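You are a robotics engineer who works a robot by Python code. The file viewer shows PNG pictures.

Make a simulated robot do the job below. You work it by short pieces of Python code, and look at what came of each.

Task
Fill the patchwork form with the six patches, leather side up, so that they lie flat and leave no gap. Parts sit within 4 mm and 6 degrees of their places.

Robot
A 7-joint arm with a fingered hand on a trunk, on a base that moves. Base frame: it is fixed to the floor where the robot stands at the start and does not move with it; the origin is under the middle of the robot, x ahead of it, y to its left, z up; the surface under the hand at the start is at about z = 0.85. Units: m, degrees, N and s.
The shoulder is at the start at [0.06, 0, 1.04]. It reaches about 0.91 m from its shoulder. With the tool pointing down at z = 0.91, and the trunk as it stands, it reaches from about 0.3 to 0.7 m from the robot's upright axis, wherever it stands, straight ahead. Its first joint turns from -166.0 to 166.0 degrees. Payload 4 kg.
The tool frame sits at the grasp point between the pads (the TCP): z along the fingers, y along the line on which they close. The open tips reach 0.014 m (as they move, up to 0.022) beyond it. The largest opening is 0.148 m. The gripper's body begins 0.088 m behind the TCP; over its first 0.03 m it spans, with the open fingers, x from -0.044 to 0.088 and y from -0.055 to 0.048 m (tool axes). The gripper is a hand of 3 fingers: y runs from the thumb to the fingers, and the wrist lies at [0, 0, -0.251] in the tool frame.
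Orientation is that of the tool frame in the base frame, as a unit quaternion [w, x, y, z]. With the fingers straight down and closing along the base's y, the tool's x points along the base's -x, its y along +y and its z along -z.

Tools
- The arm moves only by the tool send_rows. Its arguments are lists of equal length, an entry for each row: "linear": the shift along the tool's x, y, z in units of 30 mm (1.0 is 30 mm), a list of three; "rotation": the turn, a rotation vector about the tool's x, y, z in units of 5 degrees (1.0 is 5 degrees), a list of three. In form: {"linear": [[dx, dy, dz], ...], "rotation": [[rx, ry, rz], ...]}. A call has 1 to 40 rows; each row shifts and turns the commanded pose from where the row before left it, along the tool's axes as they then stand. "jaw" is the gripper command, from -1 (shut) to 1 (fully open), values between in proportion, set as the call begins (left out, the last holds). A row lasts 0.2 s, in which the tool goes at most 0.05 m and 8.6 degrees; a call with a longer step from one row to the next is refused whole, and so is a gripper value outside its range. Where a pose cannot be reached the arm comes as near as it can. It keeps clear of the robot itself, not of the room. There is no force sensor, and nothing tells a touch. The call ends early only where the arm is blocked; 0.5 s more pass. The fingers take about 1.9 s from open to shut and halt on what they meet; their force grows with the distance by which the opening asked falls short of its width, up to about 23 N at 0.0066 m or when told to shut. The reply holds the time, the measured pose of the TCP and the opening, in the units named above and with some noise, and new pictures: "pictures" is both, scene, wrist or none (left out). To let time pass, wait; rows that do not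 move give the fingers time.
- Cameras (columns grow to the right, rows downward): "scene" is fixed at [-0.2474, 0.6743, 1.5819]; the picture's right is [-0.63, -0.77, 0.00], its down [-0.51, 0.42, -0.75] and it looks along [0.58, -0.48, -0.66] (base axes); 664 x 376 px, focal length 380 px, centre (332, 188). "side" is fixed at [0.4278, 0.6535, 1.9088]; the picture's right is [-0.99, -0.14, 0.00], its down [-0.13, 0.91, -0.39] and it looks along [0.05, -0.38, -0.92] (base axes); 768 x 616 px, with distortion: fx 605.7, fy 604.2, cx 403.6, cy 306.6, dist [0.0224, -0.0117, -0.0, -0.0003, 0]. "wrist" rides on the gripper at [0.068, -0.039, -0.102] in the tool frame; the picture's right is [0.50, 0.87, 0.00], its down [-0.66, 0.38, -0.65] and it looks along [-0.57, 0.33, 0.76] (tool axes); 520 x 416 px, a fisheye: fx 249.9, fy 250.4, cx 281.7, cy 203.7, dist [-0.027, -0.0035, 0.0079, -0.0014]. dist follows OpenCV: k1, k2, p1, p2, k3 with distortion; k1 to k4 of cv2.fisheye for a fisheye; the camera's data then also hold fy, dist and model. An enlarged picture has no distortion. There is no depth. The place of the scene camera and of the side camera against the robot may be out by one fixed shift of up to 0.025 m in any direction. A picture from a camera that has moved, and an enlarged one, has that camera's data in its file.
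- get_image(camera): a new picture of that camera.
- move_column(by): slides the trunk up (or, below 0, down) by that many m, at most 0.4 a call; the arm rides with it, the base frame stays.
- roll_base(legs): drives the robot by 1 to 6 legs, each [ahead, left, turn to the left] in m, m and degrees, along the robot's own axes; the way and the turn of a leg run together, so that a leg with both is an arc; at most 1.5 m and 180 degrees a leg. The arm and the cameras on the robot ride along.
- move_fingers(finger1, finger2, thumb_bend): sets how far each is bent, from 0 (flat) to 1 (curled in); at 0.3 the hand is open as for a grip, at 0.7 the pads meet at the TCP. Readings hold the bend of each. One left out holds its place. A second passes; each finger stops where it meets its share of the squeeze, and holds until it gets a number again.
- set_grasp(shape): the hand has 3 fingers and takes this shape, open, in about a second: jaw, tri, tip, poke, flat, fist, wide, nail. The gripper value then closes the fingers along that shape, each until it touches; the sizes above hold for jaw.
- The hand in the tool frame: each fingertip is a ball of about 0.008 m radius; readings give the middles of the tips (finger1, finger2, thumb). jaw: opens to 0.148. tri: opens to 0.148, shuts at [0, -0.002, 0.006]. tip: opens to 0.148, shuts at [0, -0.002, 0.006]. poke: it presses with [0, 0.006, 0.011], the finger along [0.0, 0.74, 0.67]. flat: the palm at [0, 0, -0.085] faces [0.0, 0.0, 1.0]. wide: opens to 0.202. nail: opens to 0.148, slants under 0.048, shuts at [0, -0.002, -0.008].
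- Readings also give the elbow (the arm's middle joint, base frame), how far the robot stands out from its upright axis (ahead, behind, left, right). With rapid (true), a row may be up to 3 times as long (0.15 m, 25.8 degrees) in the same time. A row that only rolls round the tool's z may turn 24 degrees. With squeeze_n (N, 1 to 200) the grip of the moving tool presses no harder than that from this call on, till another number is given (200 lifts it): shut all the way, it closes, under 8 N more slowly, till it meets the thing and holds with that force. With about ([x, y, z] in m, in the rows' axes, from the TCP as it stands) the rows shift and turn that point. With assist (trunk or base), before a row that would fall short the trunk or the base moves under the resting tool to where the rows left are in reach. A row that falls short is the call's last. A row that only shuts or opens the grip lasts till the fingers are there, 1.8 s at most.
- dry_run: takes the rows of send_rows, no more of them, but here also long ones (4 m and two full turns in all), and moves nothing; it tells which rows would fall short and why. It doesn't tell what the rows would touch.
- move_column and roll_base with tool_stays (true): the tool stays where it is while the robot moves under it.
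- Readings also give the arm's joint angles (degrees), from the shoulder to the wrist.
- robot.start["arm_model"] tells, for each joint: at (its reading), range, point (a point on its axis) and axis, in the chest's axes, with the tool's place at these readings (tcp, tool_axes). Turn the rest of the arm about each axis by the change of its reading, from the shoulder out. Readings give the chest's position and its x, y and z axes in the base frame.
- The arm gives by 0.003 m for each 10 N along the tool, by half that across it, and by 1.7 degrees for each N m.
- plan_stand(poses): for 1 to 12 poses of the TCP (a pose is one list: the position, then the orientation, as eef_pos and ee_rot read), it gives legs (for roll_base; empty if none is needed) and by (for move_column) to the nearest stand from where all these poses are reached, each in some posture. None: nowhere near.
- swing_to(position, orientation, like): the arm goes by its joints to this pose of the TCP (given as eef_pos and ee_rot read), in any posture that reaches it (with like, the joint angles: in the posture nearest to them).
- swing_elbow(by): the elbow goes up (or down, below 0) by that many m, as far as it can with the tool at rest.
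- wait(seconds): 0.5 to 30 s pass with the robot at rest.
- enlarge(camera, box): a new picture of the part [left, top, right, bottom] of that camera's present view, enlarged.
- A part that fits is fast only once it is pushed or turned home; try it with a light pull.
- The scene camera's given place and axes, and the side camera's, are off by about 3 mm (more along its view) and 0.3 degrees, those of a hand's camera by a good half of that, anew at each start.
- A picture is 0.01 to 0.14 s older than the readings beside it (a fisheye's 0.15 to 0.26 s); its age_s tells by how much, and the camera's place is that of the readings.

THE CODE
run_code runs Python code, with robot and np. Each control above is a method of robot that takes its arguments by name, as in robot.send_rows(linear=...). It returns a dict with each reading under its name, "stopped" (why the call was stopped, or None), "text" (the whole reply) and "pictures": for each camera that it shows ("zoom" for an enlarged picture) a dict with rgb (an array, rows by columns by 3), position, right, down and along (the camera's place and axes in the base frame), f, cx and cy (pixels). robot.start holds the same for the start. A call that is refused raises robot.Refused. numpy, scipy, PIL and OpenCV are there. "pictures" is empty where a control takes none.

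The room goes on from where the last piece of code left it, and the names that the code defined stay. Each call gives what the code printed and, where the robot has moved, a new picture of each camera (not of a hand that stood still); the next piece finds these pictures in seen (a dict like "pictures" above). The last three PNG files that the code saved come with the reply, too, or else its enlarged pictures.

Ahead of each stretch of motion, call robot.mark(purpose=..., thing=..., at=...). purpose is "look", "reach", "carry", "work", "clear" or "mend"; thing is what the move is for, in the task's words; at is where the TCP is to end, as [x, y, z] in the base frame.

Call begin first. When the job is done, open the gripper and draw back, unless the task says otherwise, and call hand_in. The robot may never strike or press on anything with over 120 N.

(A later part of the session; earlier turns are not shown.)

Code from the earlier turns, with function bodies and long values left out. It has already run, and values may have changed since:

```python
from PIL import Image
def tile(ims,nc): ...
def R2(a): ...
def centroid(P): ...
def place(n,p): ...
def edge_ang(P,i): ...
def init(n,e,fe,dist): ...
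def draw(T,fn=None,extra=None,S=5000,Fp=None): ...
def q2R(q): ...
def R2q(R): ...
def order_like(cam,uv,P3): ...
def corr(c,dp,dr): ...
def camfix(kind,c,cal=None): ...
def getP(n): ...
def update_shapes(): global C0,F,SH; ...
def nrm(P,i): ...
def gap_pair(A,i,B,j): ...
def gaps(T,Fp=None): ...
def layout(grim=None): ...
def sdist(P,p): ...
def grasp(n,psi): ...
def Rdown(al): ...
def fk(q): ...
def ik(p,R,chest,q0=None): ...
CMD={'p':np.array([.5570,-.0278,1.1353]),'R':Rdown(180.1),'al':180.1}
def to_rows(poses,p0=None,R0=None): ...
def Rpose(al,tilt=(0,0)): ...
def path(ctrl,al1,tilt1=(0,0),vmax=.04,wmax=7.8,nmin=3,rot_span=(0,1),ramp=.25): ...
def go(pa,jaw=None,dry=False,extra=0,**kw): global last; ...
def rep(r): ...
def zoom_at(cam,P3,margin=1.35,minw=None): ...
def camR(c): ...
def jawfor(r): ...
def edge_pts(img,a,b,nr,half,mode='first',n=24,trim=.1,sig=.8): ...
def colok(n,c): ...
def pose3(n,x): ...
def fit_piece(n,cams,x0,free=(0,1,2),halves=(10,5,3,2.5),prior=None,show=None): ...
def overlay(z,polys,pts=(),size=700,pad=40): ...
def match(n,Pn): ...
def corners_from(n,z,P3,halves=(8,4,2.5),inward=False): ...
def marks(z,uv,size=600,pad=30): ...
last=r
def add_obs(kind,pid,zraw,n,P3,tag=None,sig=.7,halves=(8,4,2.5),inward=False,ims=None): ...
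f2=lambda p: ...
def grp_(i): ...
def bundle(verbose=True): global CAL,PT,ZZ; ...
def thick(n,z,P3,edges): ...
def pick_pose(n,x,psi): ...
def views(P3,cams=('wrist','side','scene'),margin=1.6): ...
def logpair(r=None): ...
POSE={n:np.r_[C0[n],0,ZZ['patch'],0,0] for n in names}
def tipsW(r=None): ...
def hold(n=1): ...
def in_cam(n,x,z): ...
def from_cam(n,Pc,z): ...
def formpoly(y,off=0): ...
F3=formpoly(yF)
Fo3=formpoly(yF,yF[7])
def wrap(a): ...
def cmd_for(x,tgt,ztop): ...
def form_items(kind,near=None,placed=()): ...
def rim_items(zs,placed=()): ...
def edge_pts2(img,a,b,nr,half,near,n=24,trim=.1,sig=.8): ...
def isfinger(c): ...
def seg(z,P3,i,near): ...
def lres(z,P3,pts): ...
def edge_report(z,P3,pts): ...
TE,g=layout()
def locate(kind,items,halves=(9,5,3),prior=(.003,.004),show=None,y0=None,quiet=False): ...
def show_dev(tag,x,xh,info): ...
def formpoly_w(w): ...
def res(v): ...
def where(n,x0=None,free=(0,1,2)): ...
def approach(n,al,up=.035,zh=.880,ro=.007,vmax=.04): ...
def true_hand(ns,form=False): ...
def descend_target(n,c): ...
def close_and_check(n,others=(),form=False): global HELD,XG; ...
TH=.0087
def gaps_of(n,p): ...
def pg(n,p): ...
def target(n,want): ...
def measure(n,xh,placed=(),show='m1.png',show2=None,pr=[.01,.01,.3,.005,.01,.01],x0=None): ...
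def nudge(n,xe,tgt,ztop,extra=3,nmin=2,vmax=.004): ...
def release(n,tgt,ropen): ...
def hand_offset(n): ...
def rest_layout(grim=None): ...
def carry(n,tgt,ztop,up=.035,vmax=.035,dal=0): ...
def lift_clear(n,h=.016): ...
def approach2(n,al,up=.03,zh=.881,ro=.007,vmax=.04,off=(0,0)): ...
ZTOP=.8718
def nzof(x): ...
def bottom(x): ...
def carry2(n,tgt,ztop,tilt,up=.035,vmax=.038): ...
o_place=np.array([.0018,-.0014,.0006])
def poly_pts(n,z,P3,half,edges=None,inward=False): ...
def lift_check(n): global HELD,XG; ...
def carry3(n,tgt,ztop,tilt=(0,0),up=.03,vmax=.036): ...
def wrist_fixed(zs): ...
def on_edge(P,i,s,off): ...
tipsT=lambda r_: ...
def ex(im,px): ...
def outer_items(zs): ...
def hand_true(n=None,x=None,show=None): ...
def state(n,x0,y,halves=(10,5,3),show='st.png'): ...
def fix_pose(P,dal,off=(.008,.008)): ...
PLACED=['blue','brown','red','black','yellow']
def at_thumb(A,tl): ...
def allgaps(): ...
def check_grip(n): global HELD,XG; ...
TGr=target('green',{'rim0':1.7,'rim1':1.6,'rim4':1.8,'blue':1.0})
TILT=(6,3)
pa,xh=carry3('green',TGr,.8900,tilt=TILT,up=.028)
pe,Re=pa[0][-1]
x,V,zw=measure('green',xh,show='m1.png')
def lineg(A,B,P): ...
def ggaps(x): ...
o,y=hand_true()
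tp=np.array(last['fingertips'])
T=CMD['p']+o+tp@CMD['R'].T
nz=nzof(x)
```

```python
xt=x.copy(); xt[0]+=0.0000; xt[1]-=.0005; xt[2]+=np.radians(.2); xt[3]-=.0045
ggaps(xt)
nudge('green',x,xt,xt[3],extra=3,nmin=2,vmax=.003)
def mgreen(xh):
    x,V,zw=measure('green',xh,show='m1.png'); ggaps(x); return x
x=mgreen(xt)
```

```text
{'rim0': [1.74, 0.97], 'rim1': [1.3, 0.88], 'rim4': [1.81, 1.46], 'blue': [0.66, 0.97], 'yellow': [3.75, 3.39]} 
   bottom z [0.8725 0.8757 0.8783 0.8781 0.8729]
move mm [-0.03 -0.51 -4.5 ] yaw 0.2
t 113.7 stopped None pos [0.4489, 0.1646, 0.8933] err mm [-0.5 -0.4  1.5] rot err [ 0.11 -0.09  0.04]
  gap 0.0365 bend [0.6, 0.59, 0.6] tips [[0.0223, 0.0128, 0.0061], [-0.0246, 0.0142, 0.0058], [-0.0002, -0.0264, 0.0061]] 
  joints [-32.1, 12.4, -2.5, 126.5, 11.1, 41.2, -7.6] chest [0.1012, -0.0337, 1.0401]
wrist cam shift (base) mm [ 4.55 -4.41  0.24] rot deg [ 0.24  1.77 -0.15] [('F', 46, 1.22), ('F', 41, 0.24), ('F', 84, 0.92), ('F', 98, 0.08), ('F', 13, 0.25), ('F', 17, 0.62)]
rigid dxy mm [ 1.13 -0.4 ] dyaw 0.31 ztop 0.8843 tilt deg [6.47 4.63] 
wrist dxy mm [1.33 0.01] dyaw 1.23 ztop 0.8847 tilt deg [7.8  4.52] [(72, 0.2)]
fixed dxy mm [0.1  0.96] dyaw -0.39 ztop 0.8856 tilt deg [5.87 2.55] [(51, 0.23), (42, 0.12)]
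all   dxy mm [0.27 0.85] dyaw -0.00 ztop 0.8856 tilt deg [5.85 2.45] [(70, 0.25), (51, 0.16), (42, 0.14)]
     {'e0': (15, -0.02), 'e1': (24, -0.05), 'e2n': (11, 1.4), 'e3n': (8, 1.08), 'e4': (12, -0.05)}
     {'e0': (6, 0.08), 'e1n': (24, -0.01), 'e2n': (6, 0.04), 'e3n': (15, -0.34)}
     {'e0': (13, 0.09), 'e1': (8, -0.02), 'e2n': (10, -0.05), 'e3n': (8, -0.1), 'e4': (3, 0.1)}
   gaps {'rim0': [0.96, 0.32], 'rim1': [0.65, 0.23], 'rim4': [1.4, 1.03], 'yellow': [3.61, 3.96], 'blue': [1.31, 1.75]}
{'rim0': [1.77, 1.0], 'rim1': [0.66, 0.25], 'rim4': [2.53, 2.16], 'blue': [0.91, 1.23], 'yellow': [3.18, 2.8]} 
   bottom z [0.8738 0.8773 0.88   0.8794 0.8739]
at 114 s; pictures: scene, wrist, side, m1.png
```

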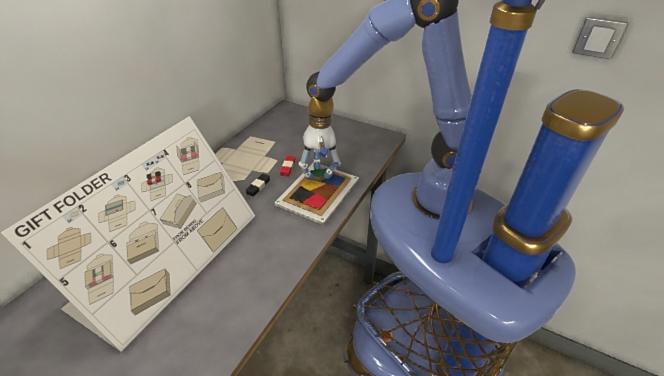

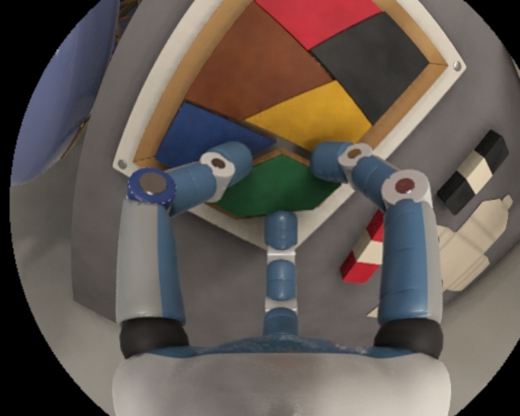

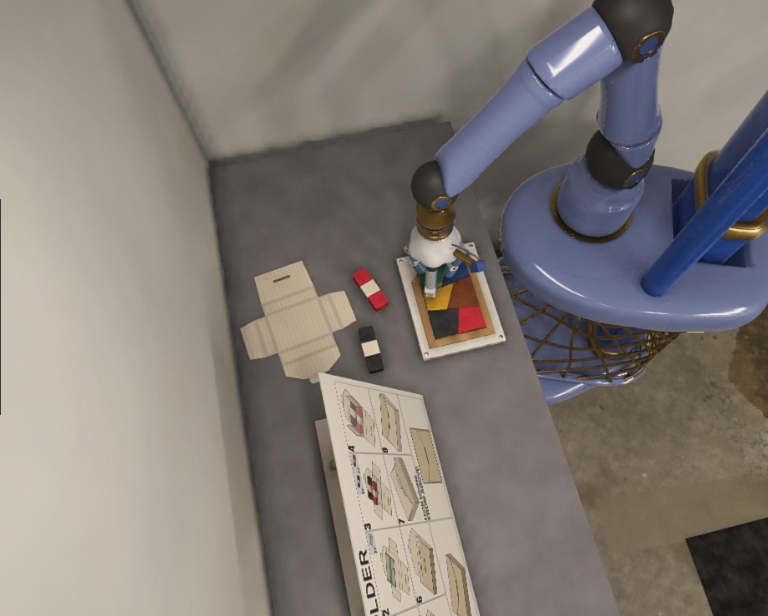

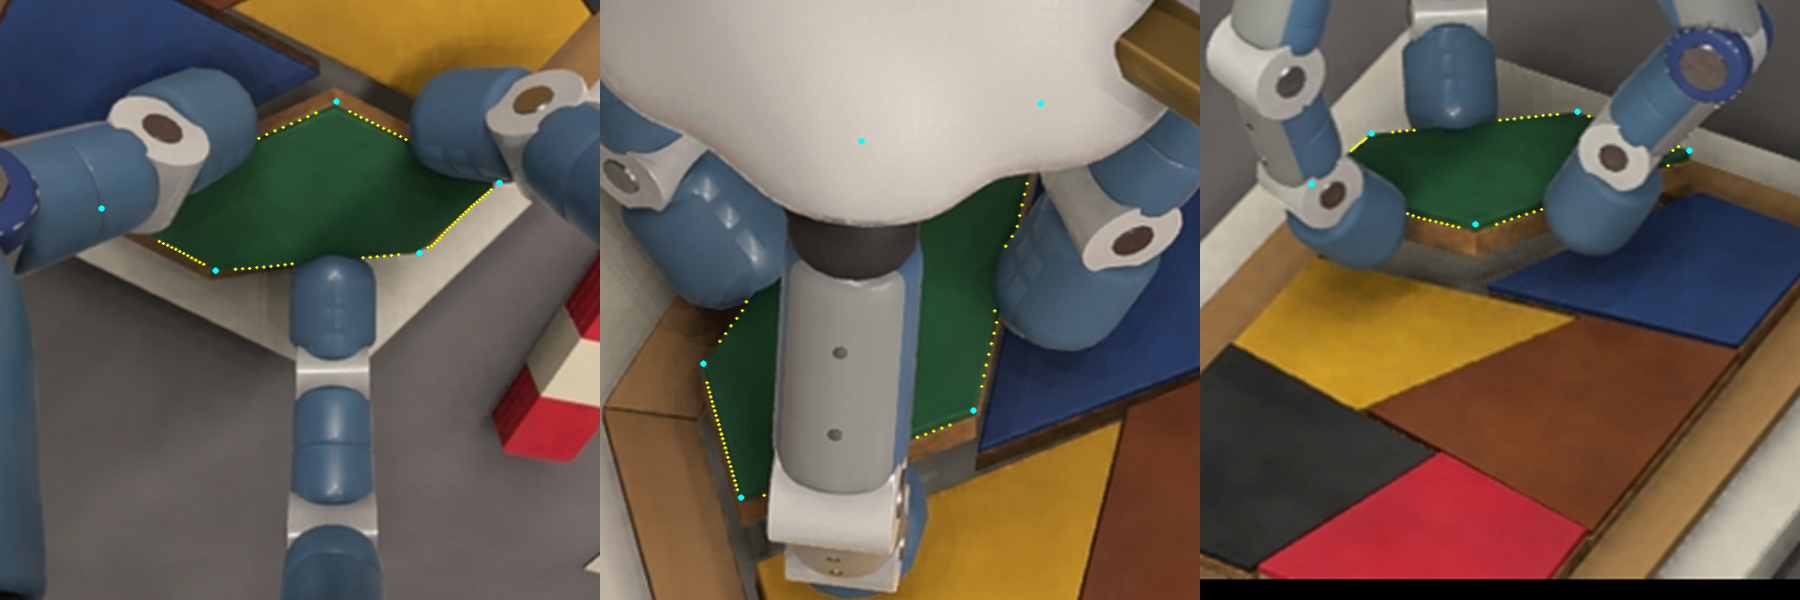

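```python
def mg(xh,show='m1.png'):
    o,y=hand_true()
    V=views(pose3('green',xh),margin=2.0); zw=corr(camfix('wrist',V['wrist']),y[:3],y[3:]); fx=[camfix('side',V['side']),camfix('scene',V['scene'])]
    pr=[.01,.01,.3,.005,.02,.02]
    xf,info,_=fit_piece('green',fx,xh,free=range(6),prior=pr,halves=(7,4,3)); show_dev('fixed',xf,xh,info); ggaps(xf)
    xa,info,P_=fit_piece('green',[zw]+fx,xf,free=range(6),prior=pr,halves=(7,4,3)); show_dev('all',xa,xh,info); ggaps(xa)
    for z,p in zip([zw]+fx,P_): print('    ',edge_report(z,pose3('green',xa),p))
    Image.fromarray(tile([overlay(z,[pose3('green',xa)],p,size=600,pad=50) for z,p in zip([zw]+fx,P_)],3)).save(show)
    tp=np.array(last['fingertips']); T=CMD['p']+o+tp@CMD['R'].T; print('tip bottoms',np.round(T[:,2]-.008,4))
    return xa,xf
x,xf=mg(x)
```

```text
wrist cam shift (base) mm [-0.78 -2.63 -0.42] rot deg [-0.07 -0.05  0.06] [('F', 104, 0.09), ('F', 11, 0.18), ('F', 45, 0.05)]
o [ 1.5 -0.4  0.8]
fixed dxy mm [-0.17  0.06] dyaw -0.42 ztop 0.8856 tilt deg [5.87 2.47] [(51, 0.22), (43, 0.12)]
{'rim0': [2.13, 1.01], 'rim1': [0.77, 0.18], 'rim4': [2.89, 2.32], 'blue': [0.86, 0.77], 'yellow': [3.28, 2.62]} 
   bottom z [0.8739 0.8774 0.88   0.8795 0.874 ]
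all dxy mm [-0.17  0.23] dyaw -0.31 ztop 0.8856 tilt deg [6.1  2.39] [(73, 0.22), (51, 0.26), (42, 0.14)]
{'rim0': [2.16, 1.12], 'rim1': [0.69, 0.15], 'rim4': [3.03, 2.51], 'blue': [0.82, 0.83], 'yellow': [3.07, 2.47]} 
   bottom z [0.8738 0.8775 0.8802 0.8796 0.8738]
     {'e0': (14, 0.02), 'e1': (24, -0.11), 'e2n': (14, -0.02), 'e3n': (8, -0.04), 'e4': (13, 0.09)}
     {'e0': (6, -0.05), 'e1n': (24, -0.01), 'e2n': (6, 0.24), 'e3n': (15, -0.08)}
     {'e0': (13, -0.12), 'e1': (8, 0.04), 'e2n': (10, 0.02), 'e3n': (8, -0.03), 'e4': (3, -0.15)}
tip bottoms [0.8812 0.8761 0.8784]
at 114 s; pictures: m1.png
```

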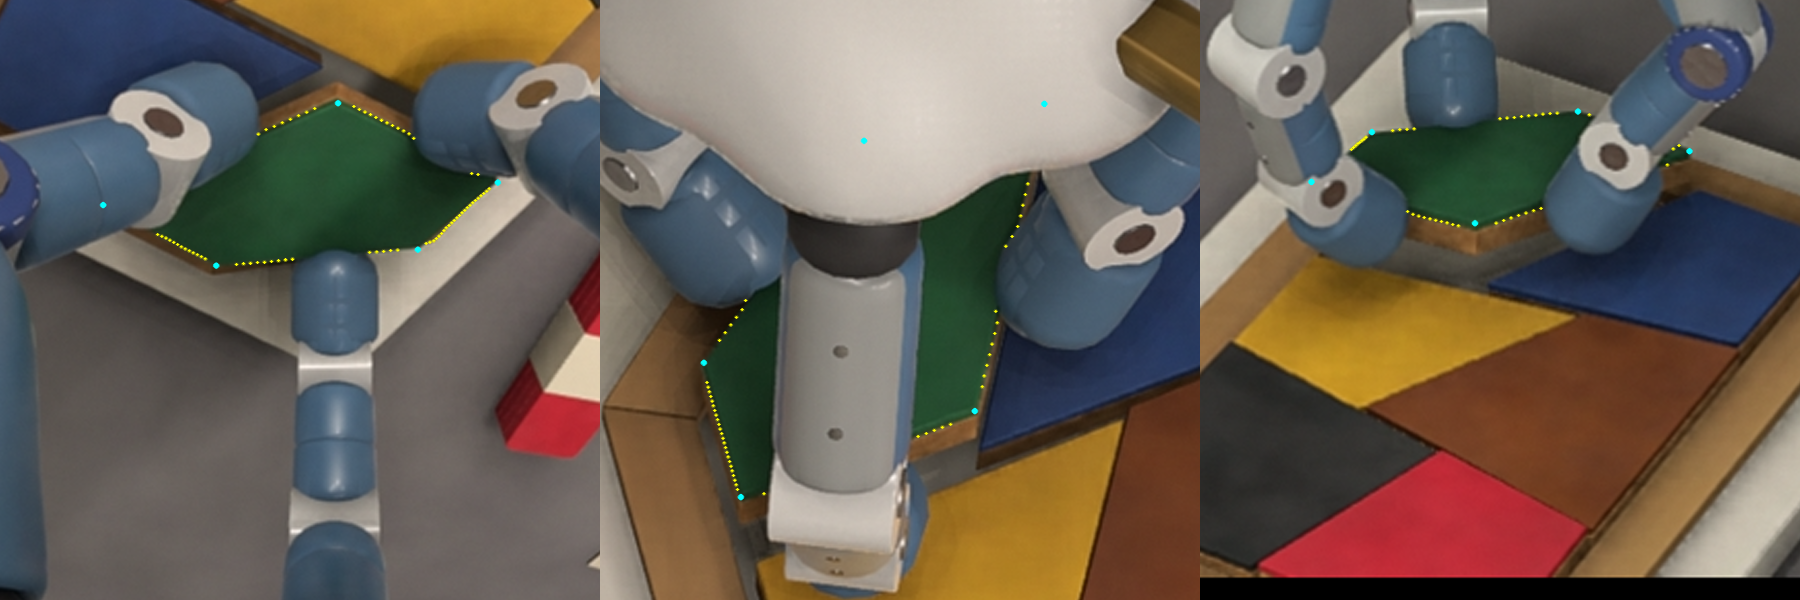

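```python
xt=x.copy(); xt[0]-=0.0003; xt[1]-=.0007; xt[2]+=np.radians(.35); xt[3]-=.0049
ggaps(xt)
pt,al=cmd_for(x,xt,xt[3]); print(np.round((pt-CMD['p'])*1000,2),al-CMD['al'])
r=go(path([np.r_[CMD['p'][0],pt[1],pt[2]+.001],pt],al,tilt1=CMD['tilt'],nmin=3,vmax=.003),extra=3)
x,xf=mg(xt)
```

```text
{'rim0': [2.01, 1.26], 'rim1': [1.26, 0.86], 'rim4': [2.29, 1.93], 'blue': [0.48, 0.83], 'yellow': [3.32, 2.95]} 
   bottom z [0.8689 0.8726 0.8753 0.8746 0.8689]
[-0.35 -0.73 -4.9 ] 0.3499999999999943
t 115.0 stopped None pos [0.451, 0.1638, 0.8886] err mm [ 1.9 -0.5  1.7] rot err [ 0.01 -0.02  0.21]
  gap 0.0365 bend [0.6, 0.59, 0.6] tips [[0.0223, 0.0128, 0.0061], [-0.0246, 0.0142, 0.0058], [-0.0002, -0.0264, 0.0061]] 
  joints [-31.9, 12.9, -2.4, 126.8, 11.2, 40.4, -8.4] chest [0.1012, -0.0337, 1.0401]
wrist cam shift (base) mm [-0.12 -2.29  0.56] rot deg [-0.17 -0.16  0.06] [('F', 104, 0.09), ('F', 15, 0.18), ('F', 54, 0.08)]
o [ 1.1 -0.3  1.5]
fixed dxy mm [-0.26  0.1 ] dyaw 0.09 ztop 0.8812 tilt deg [5.96 2.41] [(51, 0.23), (42, 0.13)]
{'rim0': [2.25, 1.57], 'rim1': [1.48, 1.12], 'rim4': [2.4, 2.09], 'blue': [0.18, 0.62], 'yellow': [3.05, 2.74]} 
   bottom z [0.8694 0.873  0.8757 0.875  0.8694]
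all dxy mm [-0.26  0.14] dyaw 0.16 ztop 0.8812 tilt deg [5.88 2.43] [(72, 0.1), (50, 0.25), (42, 0.11)]
{'rim0': [2.22, 1.61], 'rim1': [1.47, 1.15], 'rim4': [2.37, 2.1], 'blue': [0.16, 0.68], 'yellow': [2.98, 2.73]} 
   bottom z [0.8694 0.873  0.8756 0.875  0.8695]
     {'e0': (14, -0.12), 'e1': (24, -0.01), 'e2n': (13, -0.0), 'e3n': (8, -0.03), 'e4': (13, 0.03)}
     {'e0': (6, 0.02), 'e1n': (24, -0.02), 'e2n': (5, 0.21), 'e3n': (15, -0.1)}
     {'e0': (13, 0.01), 'e1': (9, -0.02), 'e2n': (10, -0.02), 'e3n': (7, -0.05), 'e4': (3, 0.05)}
tip bottoms [0.877  0.8718 0.8741]
at 115 s; pictures: scene, wrist, side, m1.png
```

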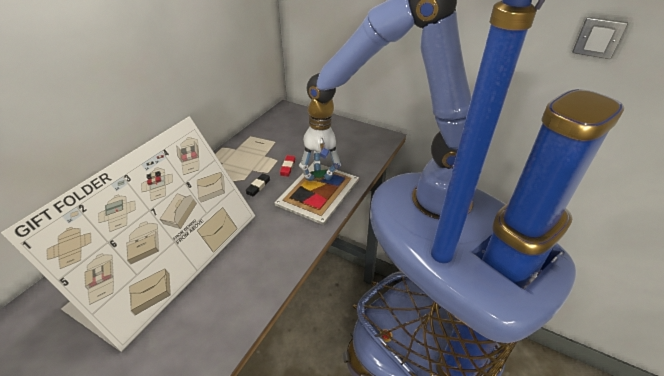

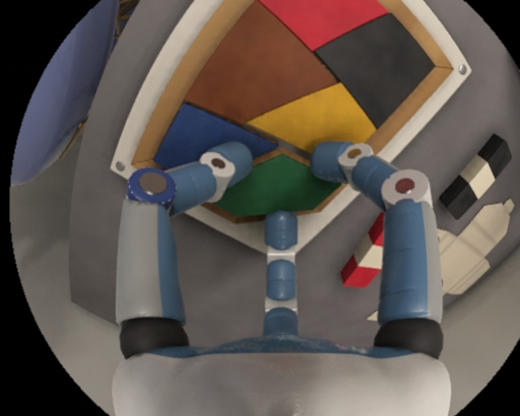

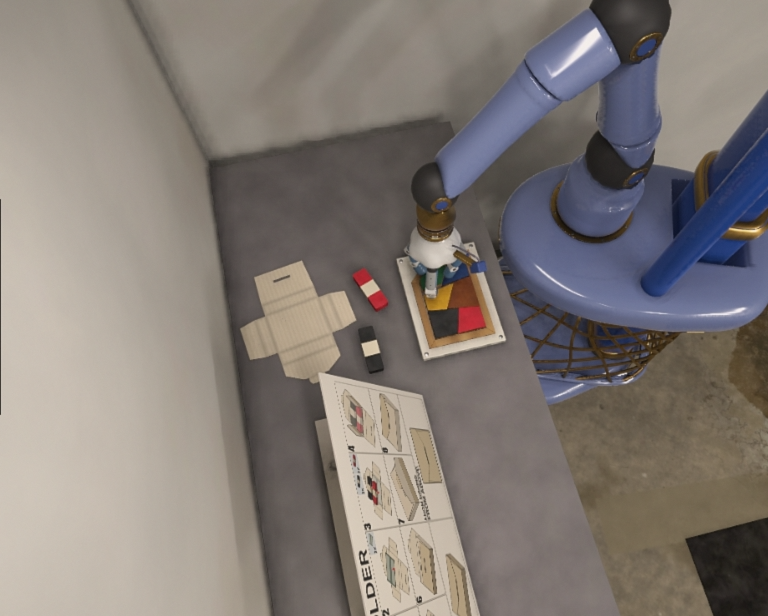

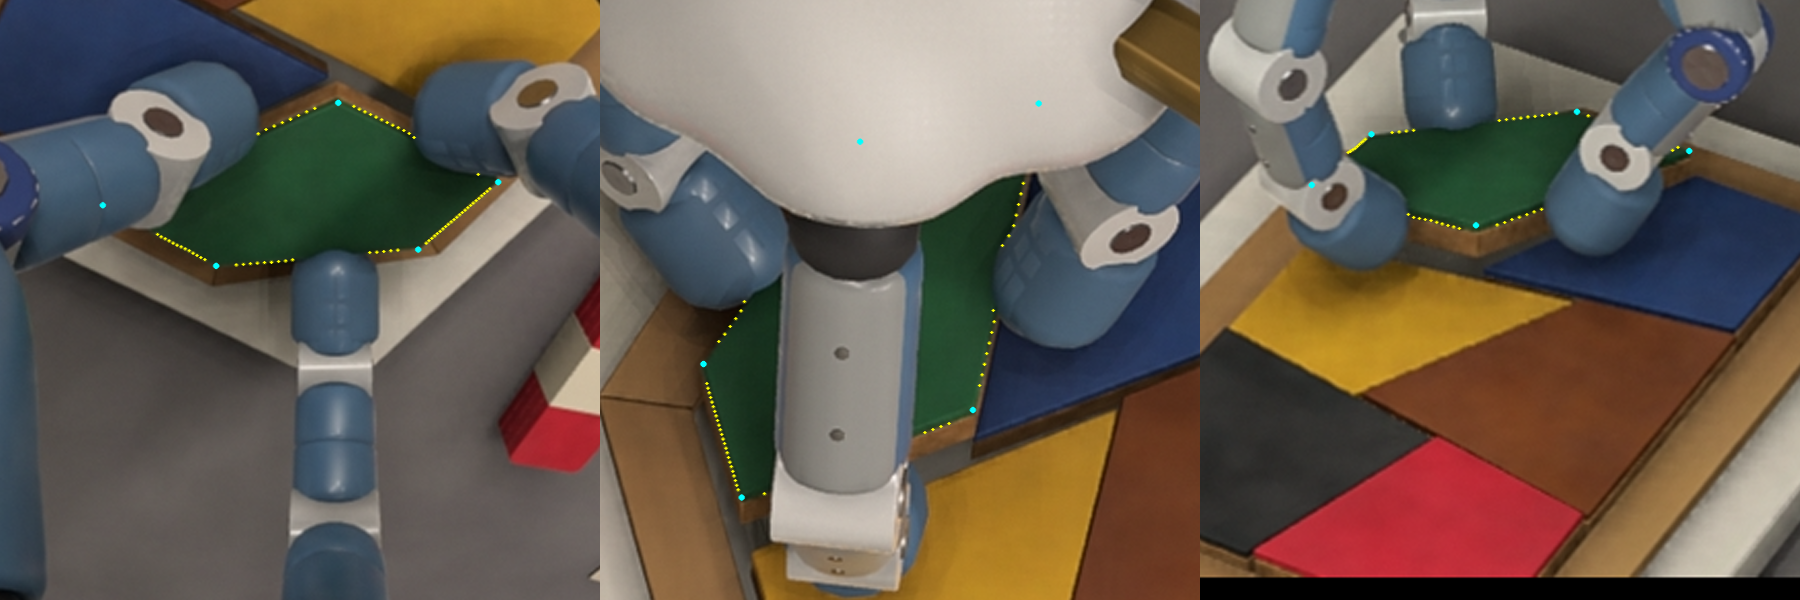

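```python
xr=release('green',bottom(x),.033)
V=views(pose3('green',xr),margin=2.2)
Image.fromarray(V['wrist']['rgb']).save('w.png'); Image.fromarray(V['scene']['rgb']).save('s.png')
```

```text
t 116.2 stopped None pos [0.4511, 0.1637, 0.8886] err mm [ 2.  -0.6  1.7] rot err [ 0.11 -0.07  0.11]
  gap 0.0493 bend [0.56, 0.56, 0.57] tips [[0.0288, 0.0171, 0.0061], [-0.0282, 0.0175, 0.0059], [-0.0006, -0.0325, 0.0058]] 
  joints [-31.9, 12.9, -2.4, 126.8, 11.2, 40.4, -8.3] chest [0.1012, -0.0337, 1.0401]
released dxy mm [-0.27 -0.16] dyaw 1.14 ztop 0.8718 tilt deg [-0.15  0.4 ] [(60, 0.11), (59, 0.25)]
   gaps {'rim0': [1.83, 2.27], 'rim1': [1.88, 2.03], 'rim4': [1.5, 1.78], 'yellow': [2.7, 2.17], 'blue': [-0.43, 1.29]}
at 116 s; pictures: scene, wrist, side, rel.png, w.png, s.png
```

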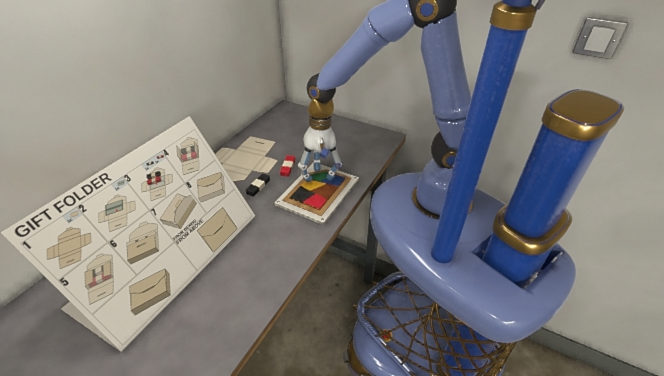

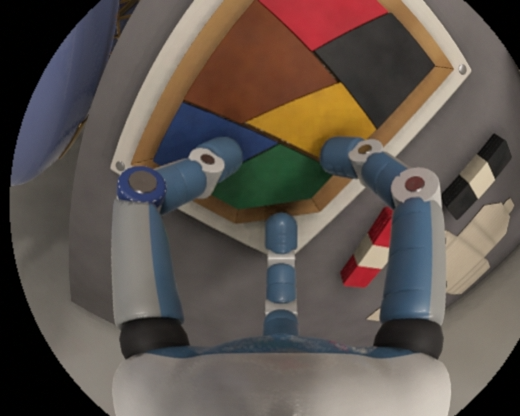

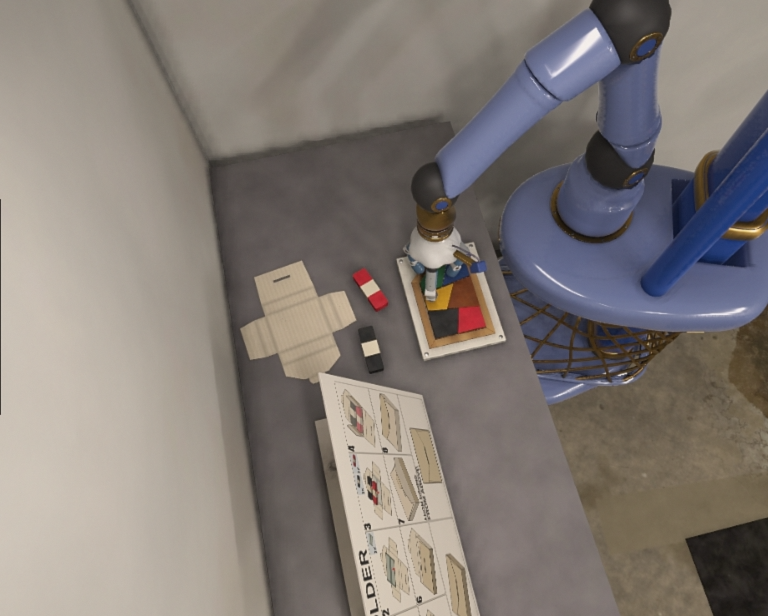

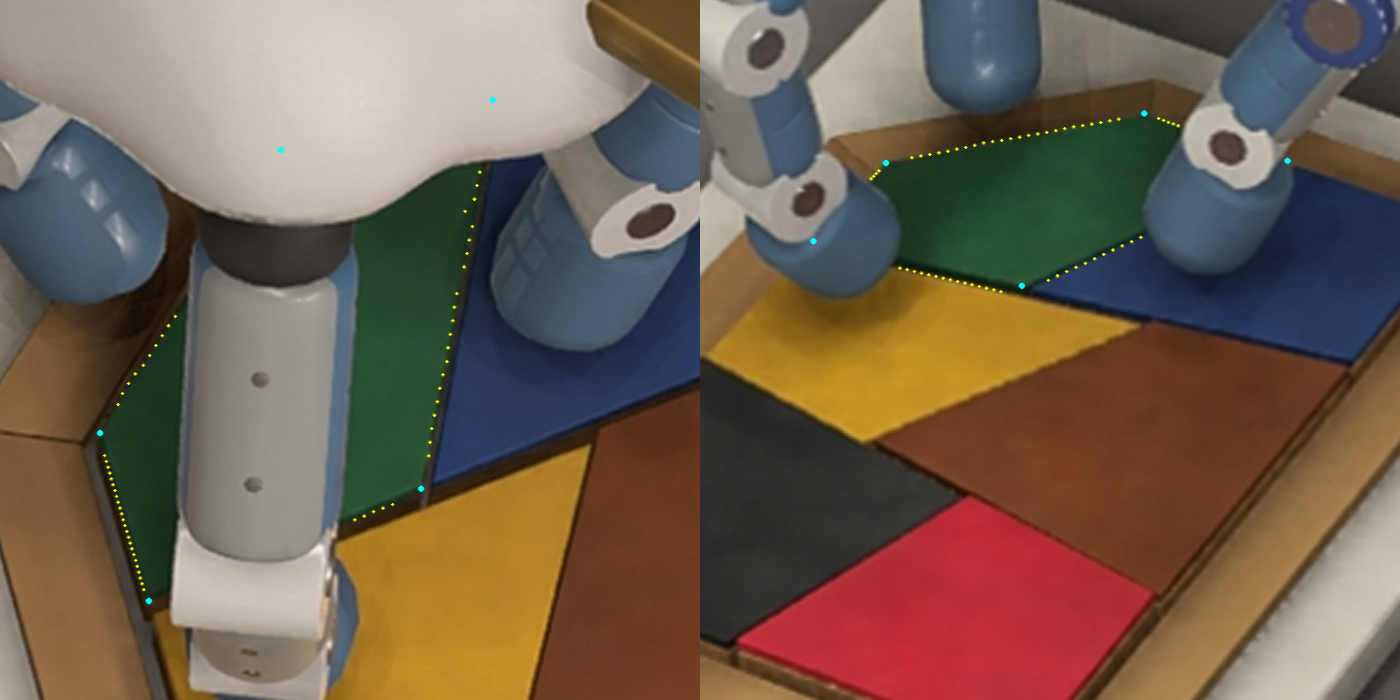

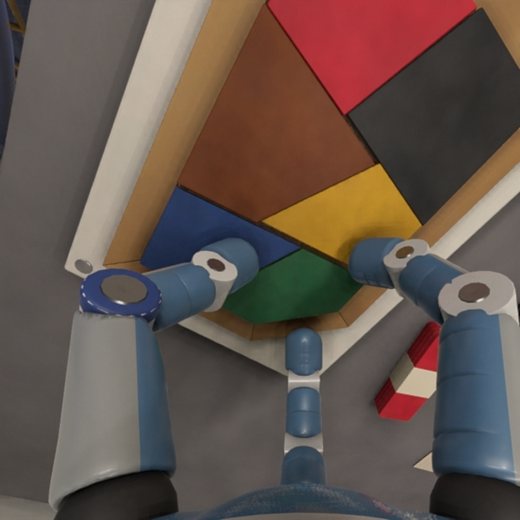

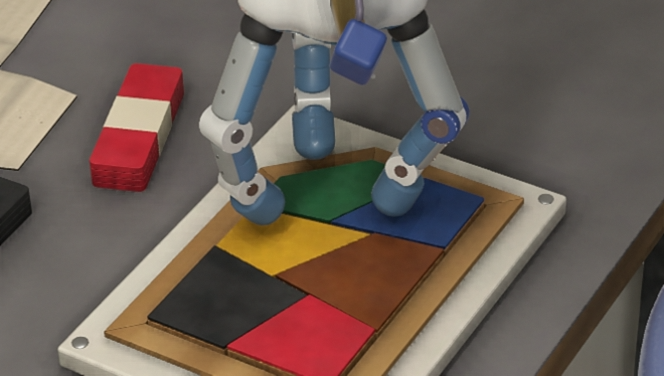

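```python
POSE['green']=np.r_[xr[:3],ZTOP,0,0]
if 'green' not in PLACED: PLACED.append('green')
for m in PLACED:
    x_=where(m); POSE[m]=x_
for m in PLACED:
    x_=POSE[m]; print(m,'vs even: mm',np.round((x_[:2]-TE[m][:2])*1000,2),'norm',round(np.linalg.norm(x_[:2]-TE[m][:2])*1000,2),'deg',round(wrap(np.degrees(x_[2]-TE[m][2])),2))
allgaps()
print({k:np.round(v*1000,1).tolist() for k,v in gaps({n:TE[n][:3] for n in PLACED}).items()})
```

```text
blue dxy mm [-0.65  0.25] dyaw 1.97 ztop 0.8718 tilt deg [0. 0.] [(39, 0.28), (82, 0.11)]
brown dxy mm [0.04 0.01] dyaw 0.02 ztop 0.8718 tilt deg [0. 0.] [(96, 0.28), (82, 0.22)]
red dxy mm [-0.14  0.14] dyaw 0.00 ztop 0.8718 tilt deg [0. 0.] [(96, 0.62), (96, 0.15)]
black dxy mm [0.19 0.33] dyaw -0.01 ztop 0.8718 tilt deg [0. 0.] [(96, 0.24), (96, 0.22)]
yellow dxy mm [ 0.06 -0.03] dyaw -0.02 ztop 0.8718 tilt deg [0. 0.] [(87, 0.2), (85, 0.32)]
green dxy mm [-0.01  0.06] dyaw 0.02 ztop 0.8718 tilt deg [0. 0.] [(61, 0.1), (59, 0.21)]
blue vs even: mm [-0.58  0.18] norm 0.6 deg 0.87
brown vs even: mm [-1.12  0.31] norm 1.16 deg -0.12
red vs even: mm [ 0.15 -0.08] norm 0.17 deg 0.51
black vs even: mm [-0.68  0.64] norm 0.93 deg -0.24
yellow vs even: mm [-1.63  1.48] norm 2.21 deg -0.18
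green vs even: mm [-0.71  0.42] norm 0.83 deg 0.65
{('blue', 'rim3'): [0.6, 1.2], ('blue', 'rim4'): [1.2, 1.8], ('brown', 'rim3'): [0.3, 0.2], ('red', 'rim2'): [1.1, 1.5], ('red', 'rim3'): [1.0, 1.4], ('black', 'rim1'): [1.6, 1.3], ('black', 'rim2'): [0.6, 0.4], ('yellow', 'rim1'): [2.0, 2.1], ('green', 'rim0'): [1.8, 2.3], ('green', 'rim1'): [1.9, 2.0], ('green', 'rim4'): [1.5, 1.8], ('black', 'red'): [0.6, -0.0], ('black', 'yellow'): [0.1, 0.0], ('black', 'brown'): [1.5, 1.5], ('red', 'brown'): [0.3, 0.8], ('yellow', 'brown'): [0.5, 0.5], ('yellow', 'green'): [2.6, 2.0], ('yellow', 'blue'): [2.7, 2.3], ('brown', 'blue'): [2.0, 1.2], ('green', 'blue'): [1.5, 1.4]}
{('blue', 'rim3'): [1.3, 1.3], ('blue', 'rim4'): [1.2, 1.2], ('brown', 'rim3'): [1.2, 1.2], ('red', 'rim2'): [1.2, 1.2], ('red', 'rim3'): [1.0, 1.1], ('black', 'rim1'): [1.1, 1.1], ('black', 'rim2'): [1.3, 1.3], ('yellow', 'rim1'): [1.0, 1.2], ('green', 'rim0'): [1.3, 1.2], ('green', 'rim1'): [1.3, 1.2], ('green', 'rim4'): [1.3, 1.2], ('black', 'red'): [1.1, 1.1], ('black', 'yellow'): [1.1, 1.1], ('black', 'brown'): [1.1, 1.2], ('red', 'brown'): [1.2, 1.2], ('yellow', 'brown'): [1.1, 1.2], ('yellow', 'green'): [1.1, 1.1], ('yellow', 'blue'): [1.1, 1.2], ('brown', 'blue'): [1.3, 1.1], ('green', 'blue'): [1.2, 1.3]}
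at 116 s; pictures: 892_zoom.png, 894_zoom.png, 896_zoom.png
```

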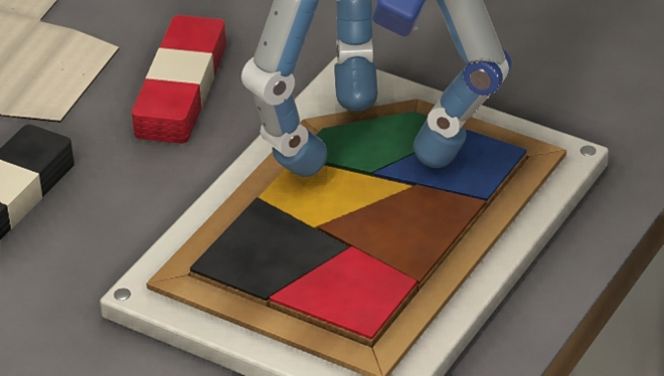

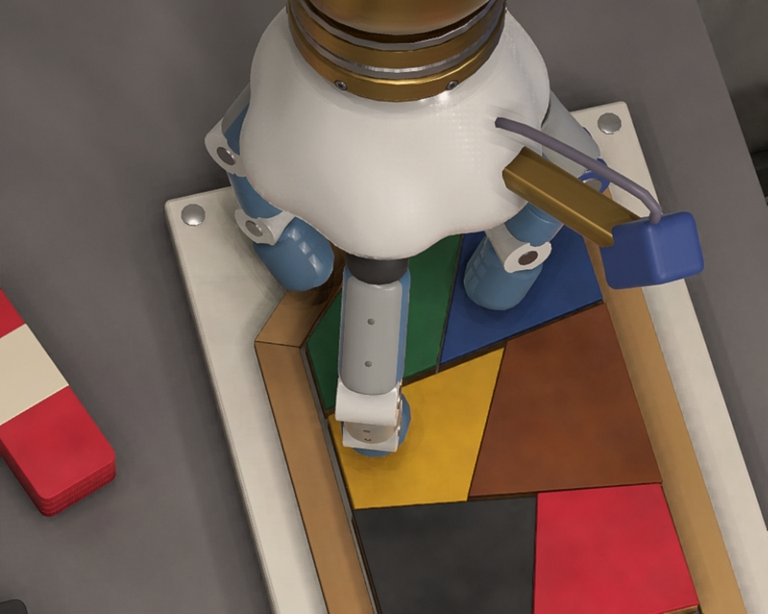

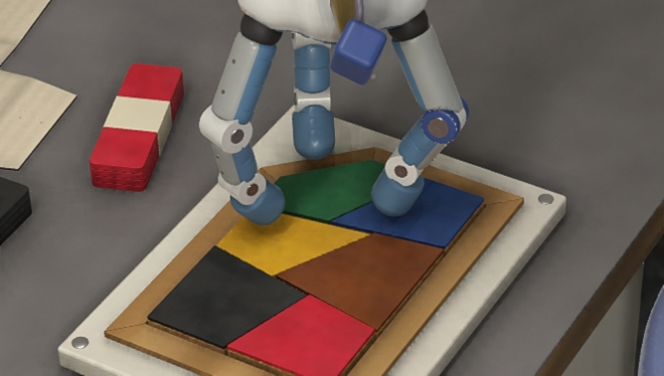

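```python
pend=np.array([.455,.11,1.03])
robot.mark(purpose='clear',thing='the patchwork form',at=[float(v) for v in pend])
go(([(CMD['p']+[0,0,.007],CMD['R']),(CMD['p']+[0,0,.022],CMD['R'])],CMD['al'],CMD['tilt']),pictures='none')
pa=path([CMD['p']+[0,0,.07],pend],CMD['al'],vmax=.022,nmin=7)
lin,rot=to_rows(pa[0]); t=robot.dry_run(linear=lin,rotation=rot)['text']; assert t.startswith('every row'),t
r=go(pa,jaw=1)
for m in PLACED:
    x_=where(m,free=range(6)); print('    vs even',round(np.linalg.norm(x_[:2]-TE[m][:2])*1000,2),'mm',round(wrap(np.degrees(x_[2]-TE[m][2])),2),'deg')
for cam in ('side','scene'): Image.fromarray(zoom_at(cam,Fo3,margin=1.2)['rgb']).save('f_%s.png'%cam)
Image.fromarray(zoom_at('wrist',Fo3,margin=1.15)['rgb']).save('f_wrist.png')
```

```text
t 117.1 stopped None pos [0.4495, 0.1633, 0.9087] err mm [ 0.4 -1.  -0.2] rot err [ 0.11 -0.07  0.11]
  gap 0.0494 bend [0.56, 0.56, 0.56] tips [[0.0288, 0.0171, 0.0061], [-0.0282, 0.0175, 0.0059], [-0.0006, -0.0325, 0.0058]] 
  joints [-32.1, 10.1, -2.5, 125.7, 10.3, 44.2, -7.2] chest [0.1014, -0.0336, 1.0401]
t 119.3 stopped None pos [0.4556, 0.1083, 1.0303] err mm [ 0.6 -1.7  0.3] rot err [-0.12 -0.2   0.23]
  gap 0.148 bend [0.3, 0.29, 0.3] tips [[0.0708, 0.0418, 0.0066], [-0.0705, 0.0415, 0.0056], [-0.0003, -0.0819, 0.0054]] 
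  joints [-30.7, -3.2, -4.5, 117.0, -0.4, 66.1, -3.0] chest [0.1012, -0.0337, 1.0401]
blue dxy mm [-0.06 -0.17] dyaw -0.08 ztop 0.8718 tilt deg [0.22 0.31] [(84, 0.38), (96, 0.11)]
    vs even 0.64 mm 0.79 deg
brown dxy mm [-0.07  0.09] dyaw 0.16 ztop 0.8720 tilt deg [ 0.29 -0.3 ] [(96, 0.24), (82, 0.19)]
    vs even 1.25 mm 0.04 deg
red dxy mm [ 0.08 -0.1 ] dyaw 0.08 ztop 0.8717 tilt deg [0.54 0.12] [(96, 0.3), (96, 0.1)]
    vs even 0.29 mm 0.59 deg
black dxy mm [-0.38  0.3 ] dyaw 0.19 ztop 0.8729 tilt deg [-0.42  1.59] [(96, 0.29), (96, 0.25)]
    vs even 1.42 mm -0.05 deg
yellow dxy mm [ 0.   -0.12] dyaw -0.04 ztop 0.8716 tilt deg [-0.17 -0.06] [(96, 0.18), (95, 0.12)]
    vs even 2.12 mm -0.22 deg
green dxy mm [ 0.04 -0.31] dyaw -0.38 ztop 0.8718 tilt deg [0.02 0.69] [(120, 0.12), (120, 0.16)]
    vs even 0.68 mm 0.27 deg
at 119 s; pictures: scene, wrist, side, f_side.png, f_scene.png, f_wrist.png
```

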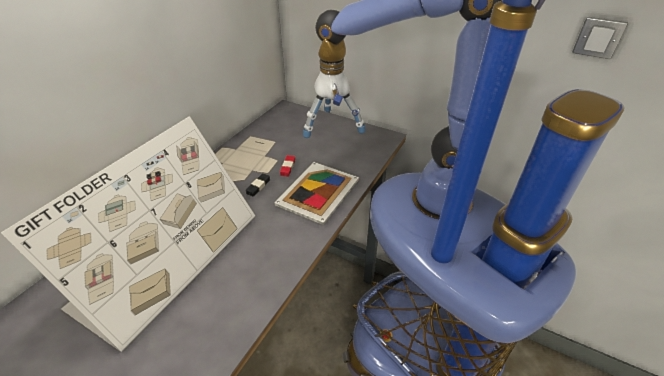

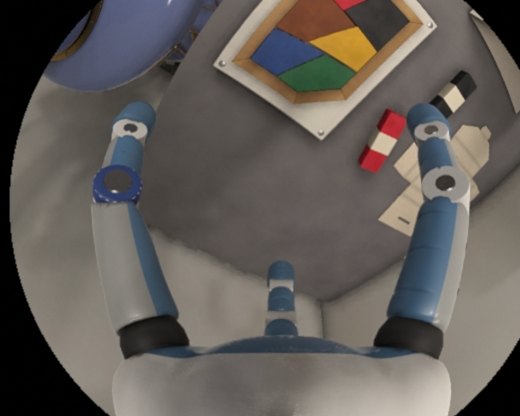

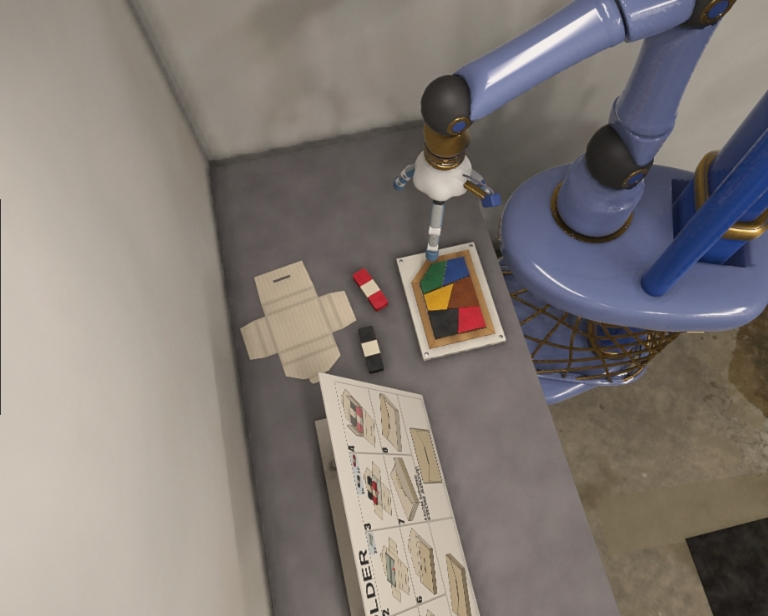

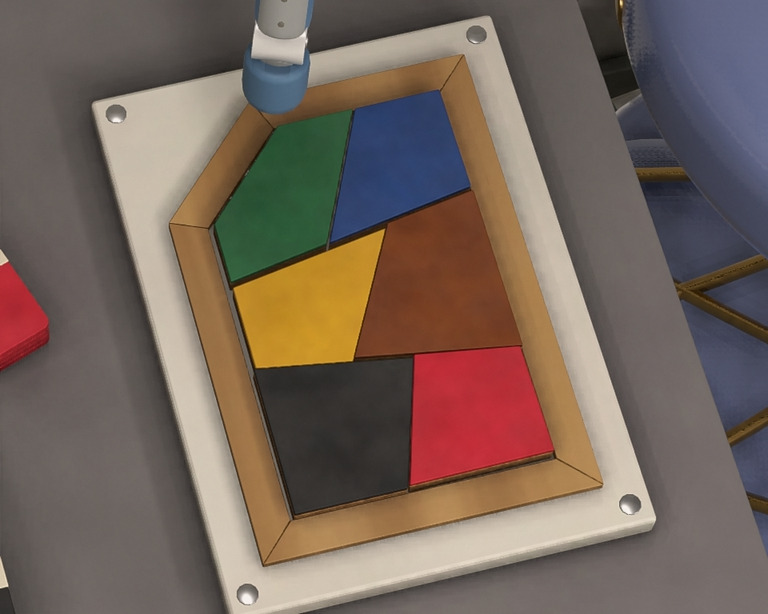

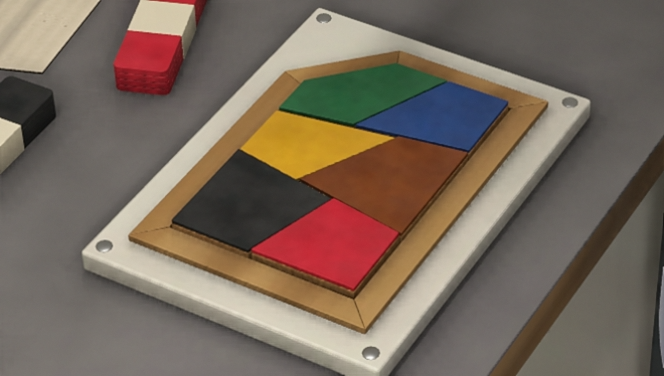

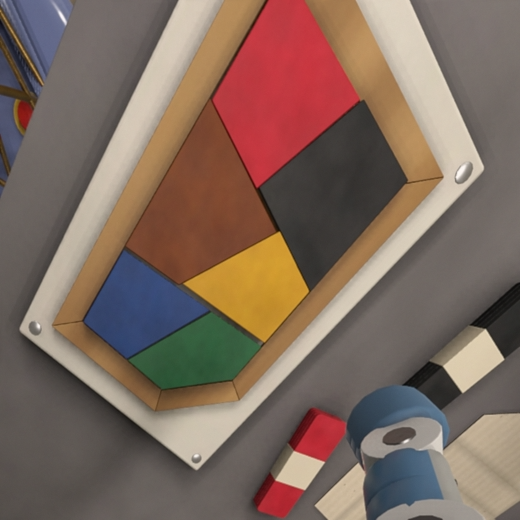

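```python
zs=[zoom_at('wrist',pose3(m,POSE[m]),margin=1.5) for m in ('black','yellow','brown','green')]
y=locate('wrist',outer_items([zoom_at('wrist',Fo3[[0,1,2]],margin=1.1),zoom_at('wrist',Fo3[[0,3,4]],margin=1.1)]),halves=(14,7,3),prior=(.003,.002))
zw=corr(camfix('wrist',zs[0]),y[:3],y[3:]); sd=camfix('side',zoom_at('side',pose3('black',POSE['black']),margin=1.5))
x_,info,P_=fit_piece('black',[zw,sd],POSE['black'],free=range(6),prior=[.01,.01,.3,.005,.05,.05],halves=(7,4,3)); show_dev('black wrist+side',x_,POSE['black'],info)
for z,p in zip([zw,sd],P_): print(edge_report(z,pose3('black',x_),p))
print(robot.start['pictures'].keys())
a=robot.start['pictures']['side']['rgb']; b=robot.get_image(camera='side')['pictures']['side']['rgb']
Image.fromarray(np.hstack([a,b])).save('cmp.png')
```

```text
wrist cam shift (base) mm [ 3.49 -3.11 -0.76] rot deg [0.32 0.81 0.14] [('F', 100, 0.15), ('F', 89, 0.17)]
black wrist+side dxy mm [0.03 0.07] dyaw 0.10 ztop 0.8720 tilt deg [-0.13 -0.52] [(96, 0.49), (96, 0.13)]
{'e0': (24, 0.03), 'e1n': (24, 1.15), 'e2n': (24, 0.23), 'e3': (24, -0.01)}
{'e0n': (24, 0.02), 'e1': (24, -0.48), 'e2': (24, 0.02), 'e3n': (24, 0.01)}
dict_keys(['scene', 'wrist', 'side'])
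at 119 s; pictures: cmp.png
```

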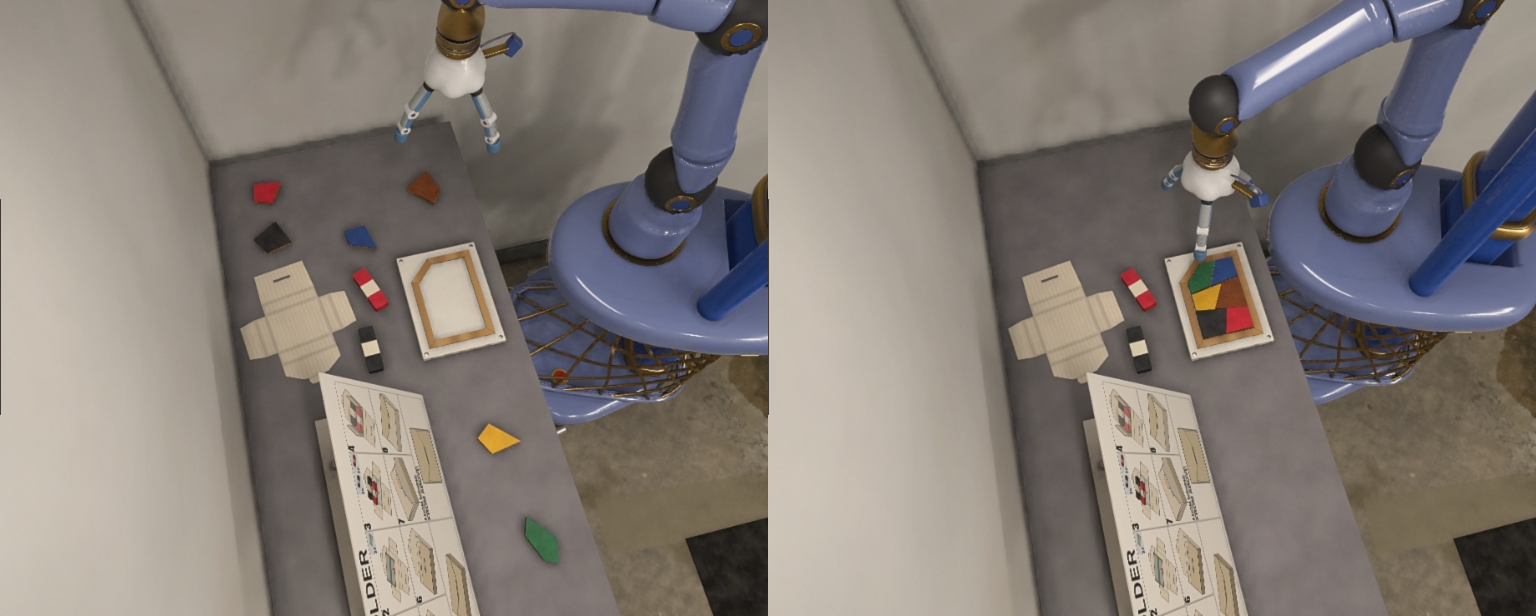

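Request:
hand_in()

```text
Handed in.
```

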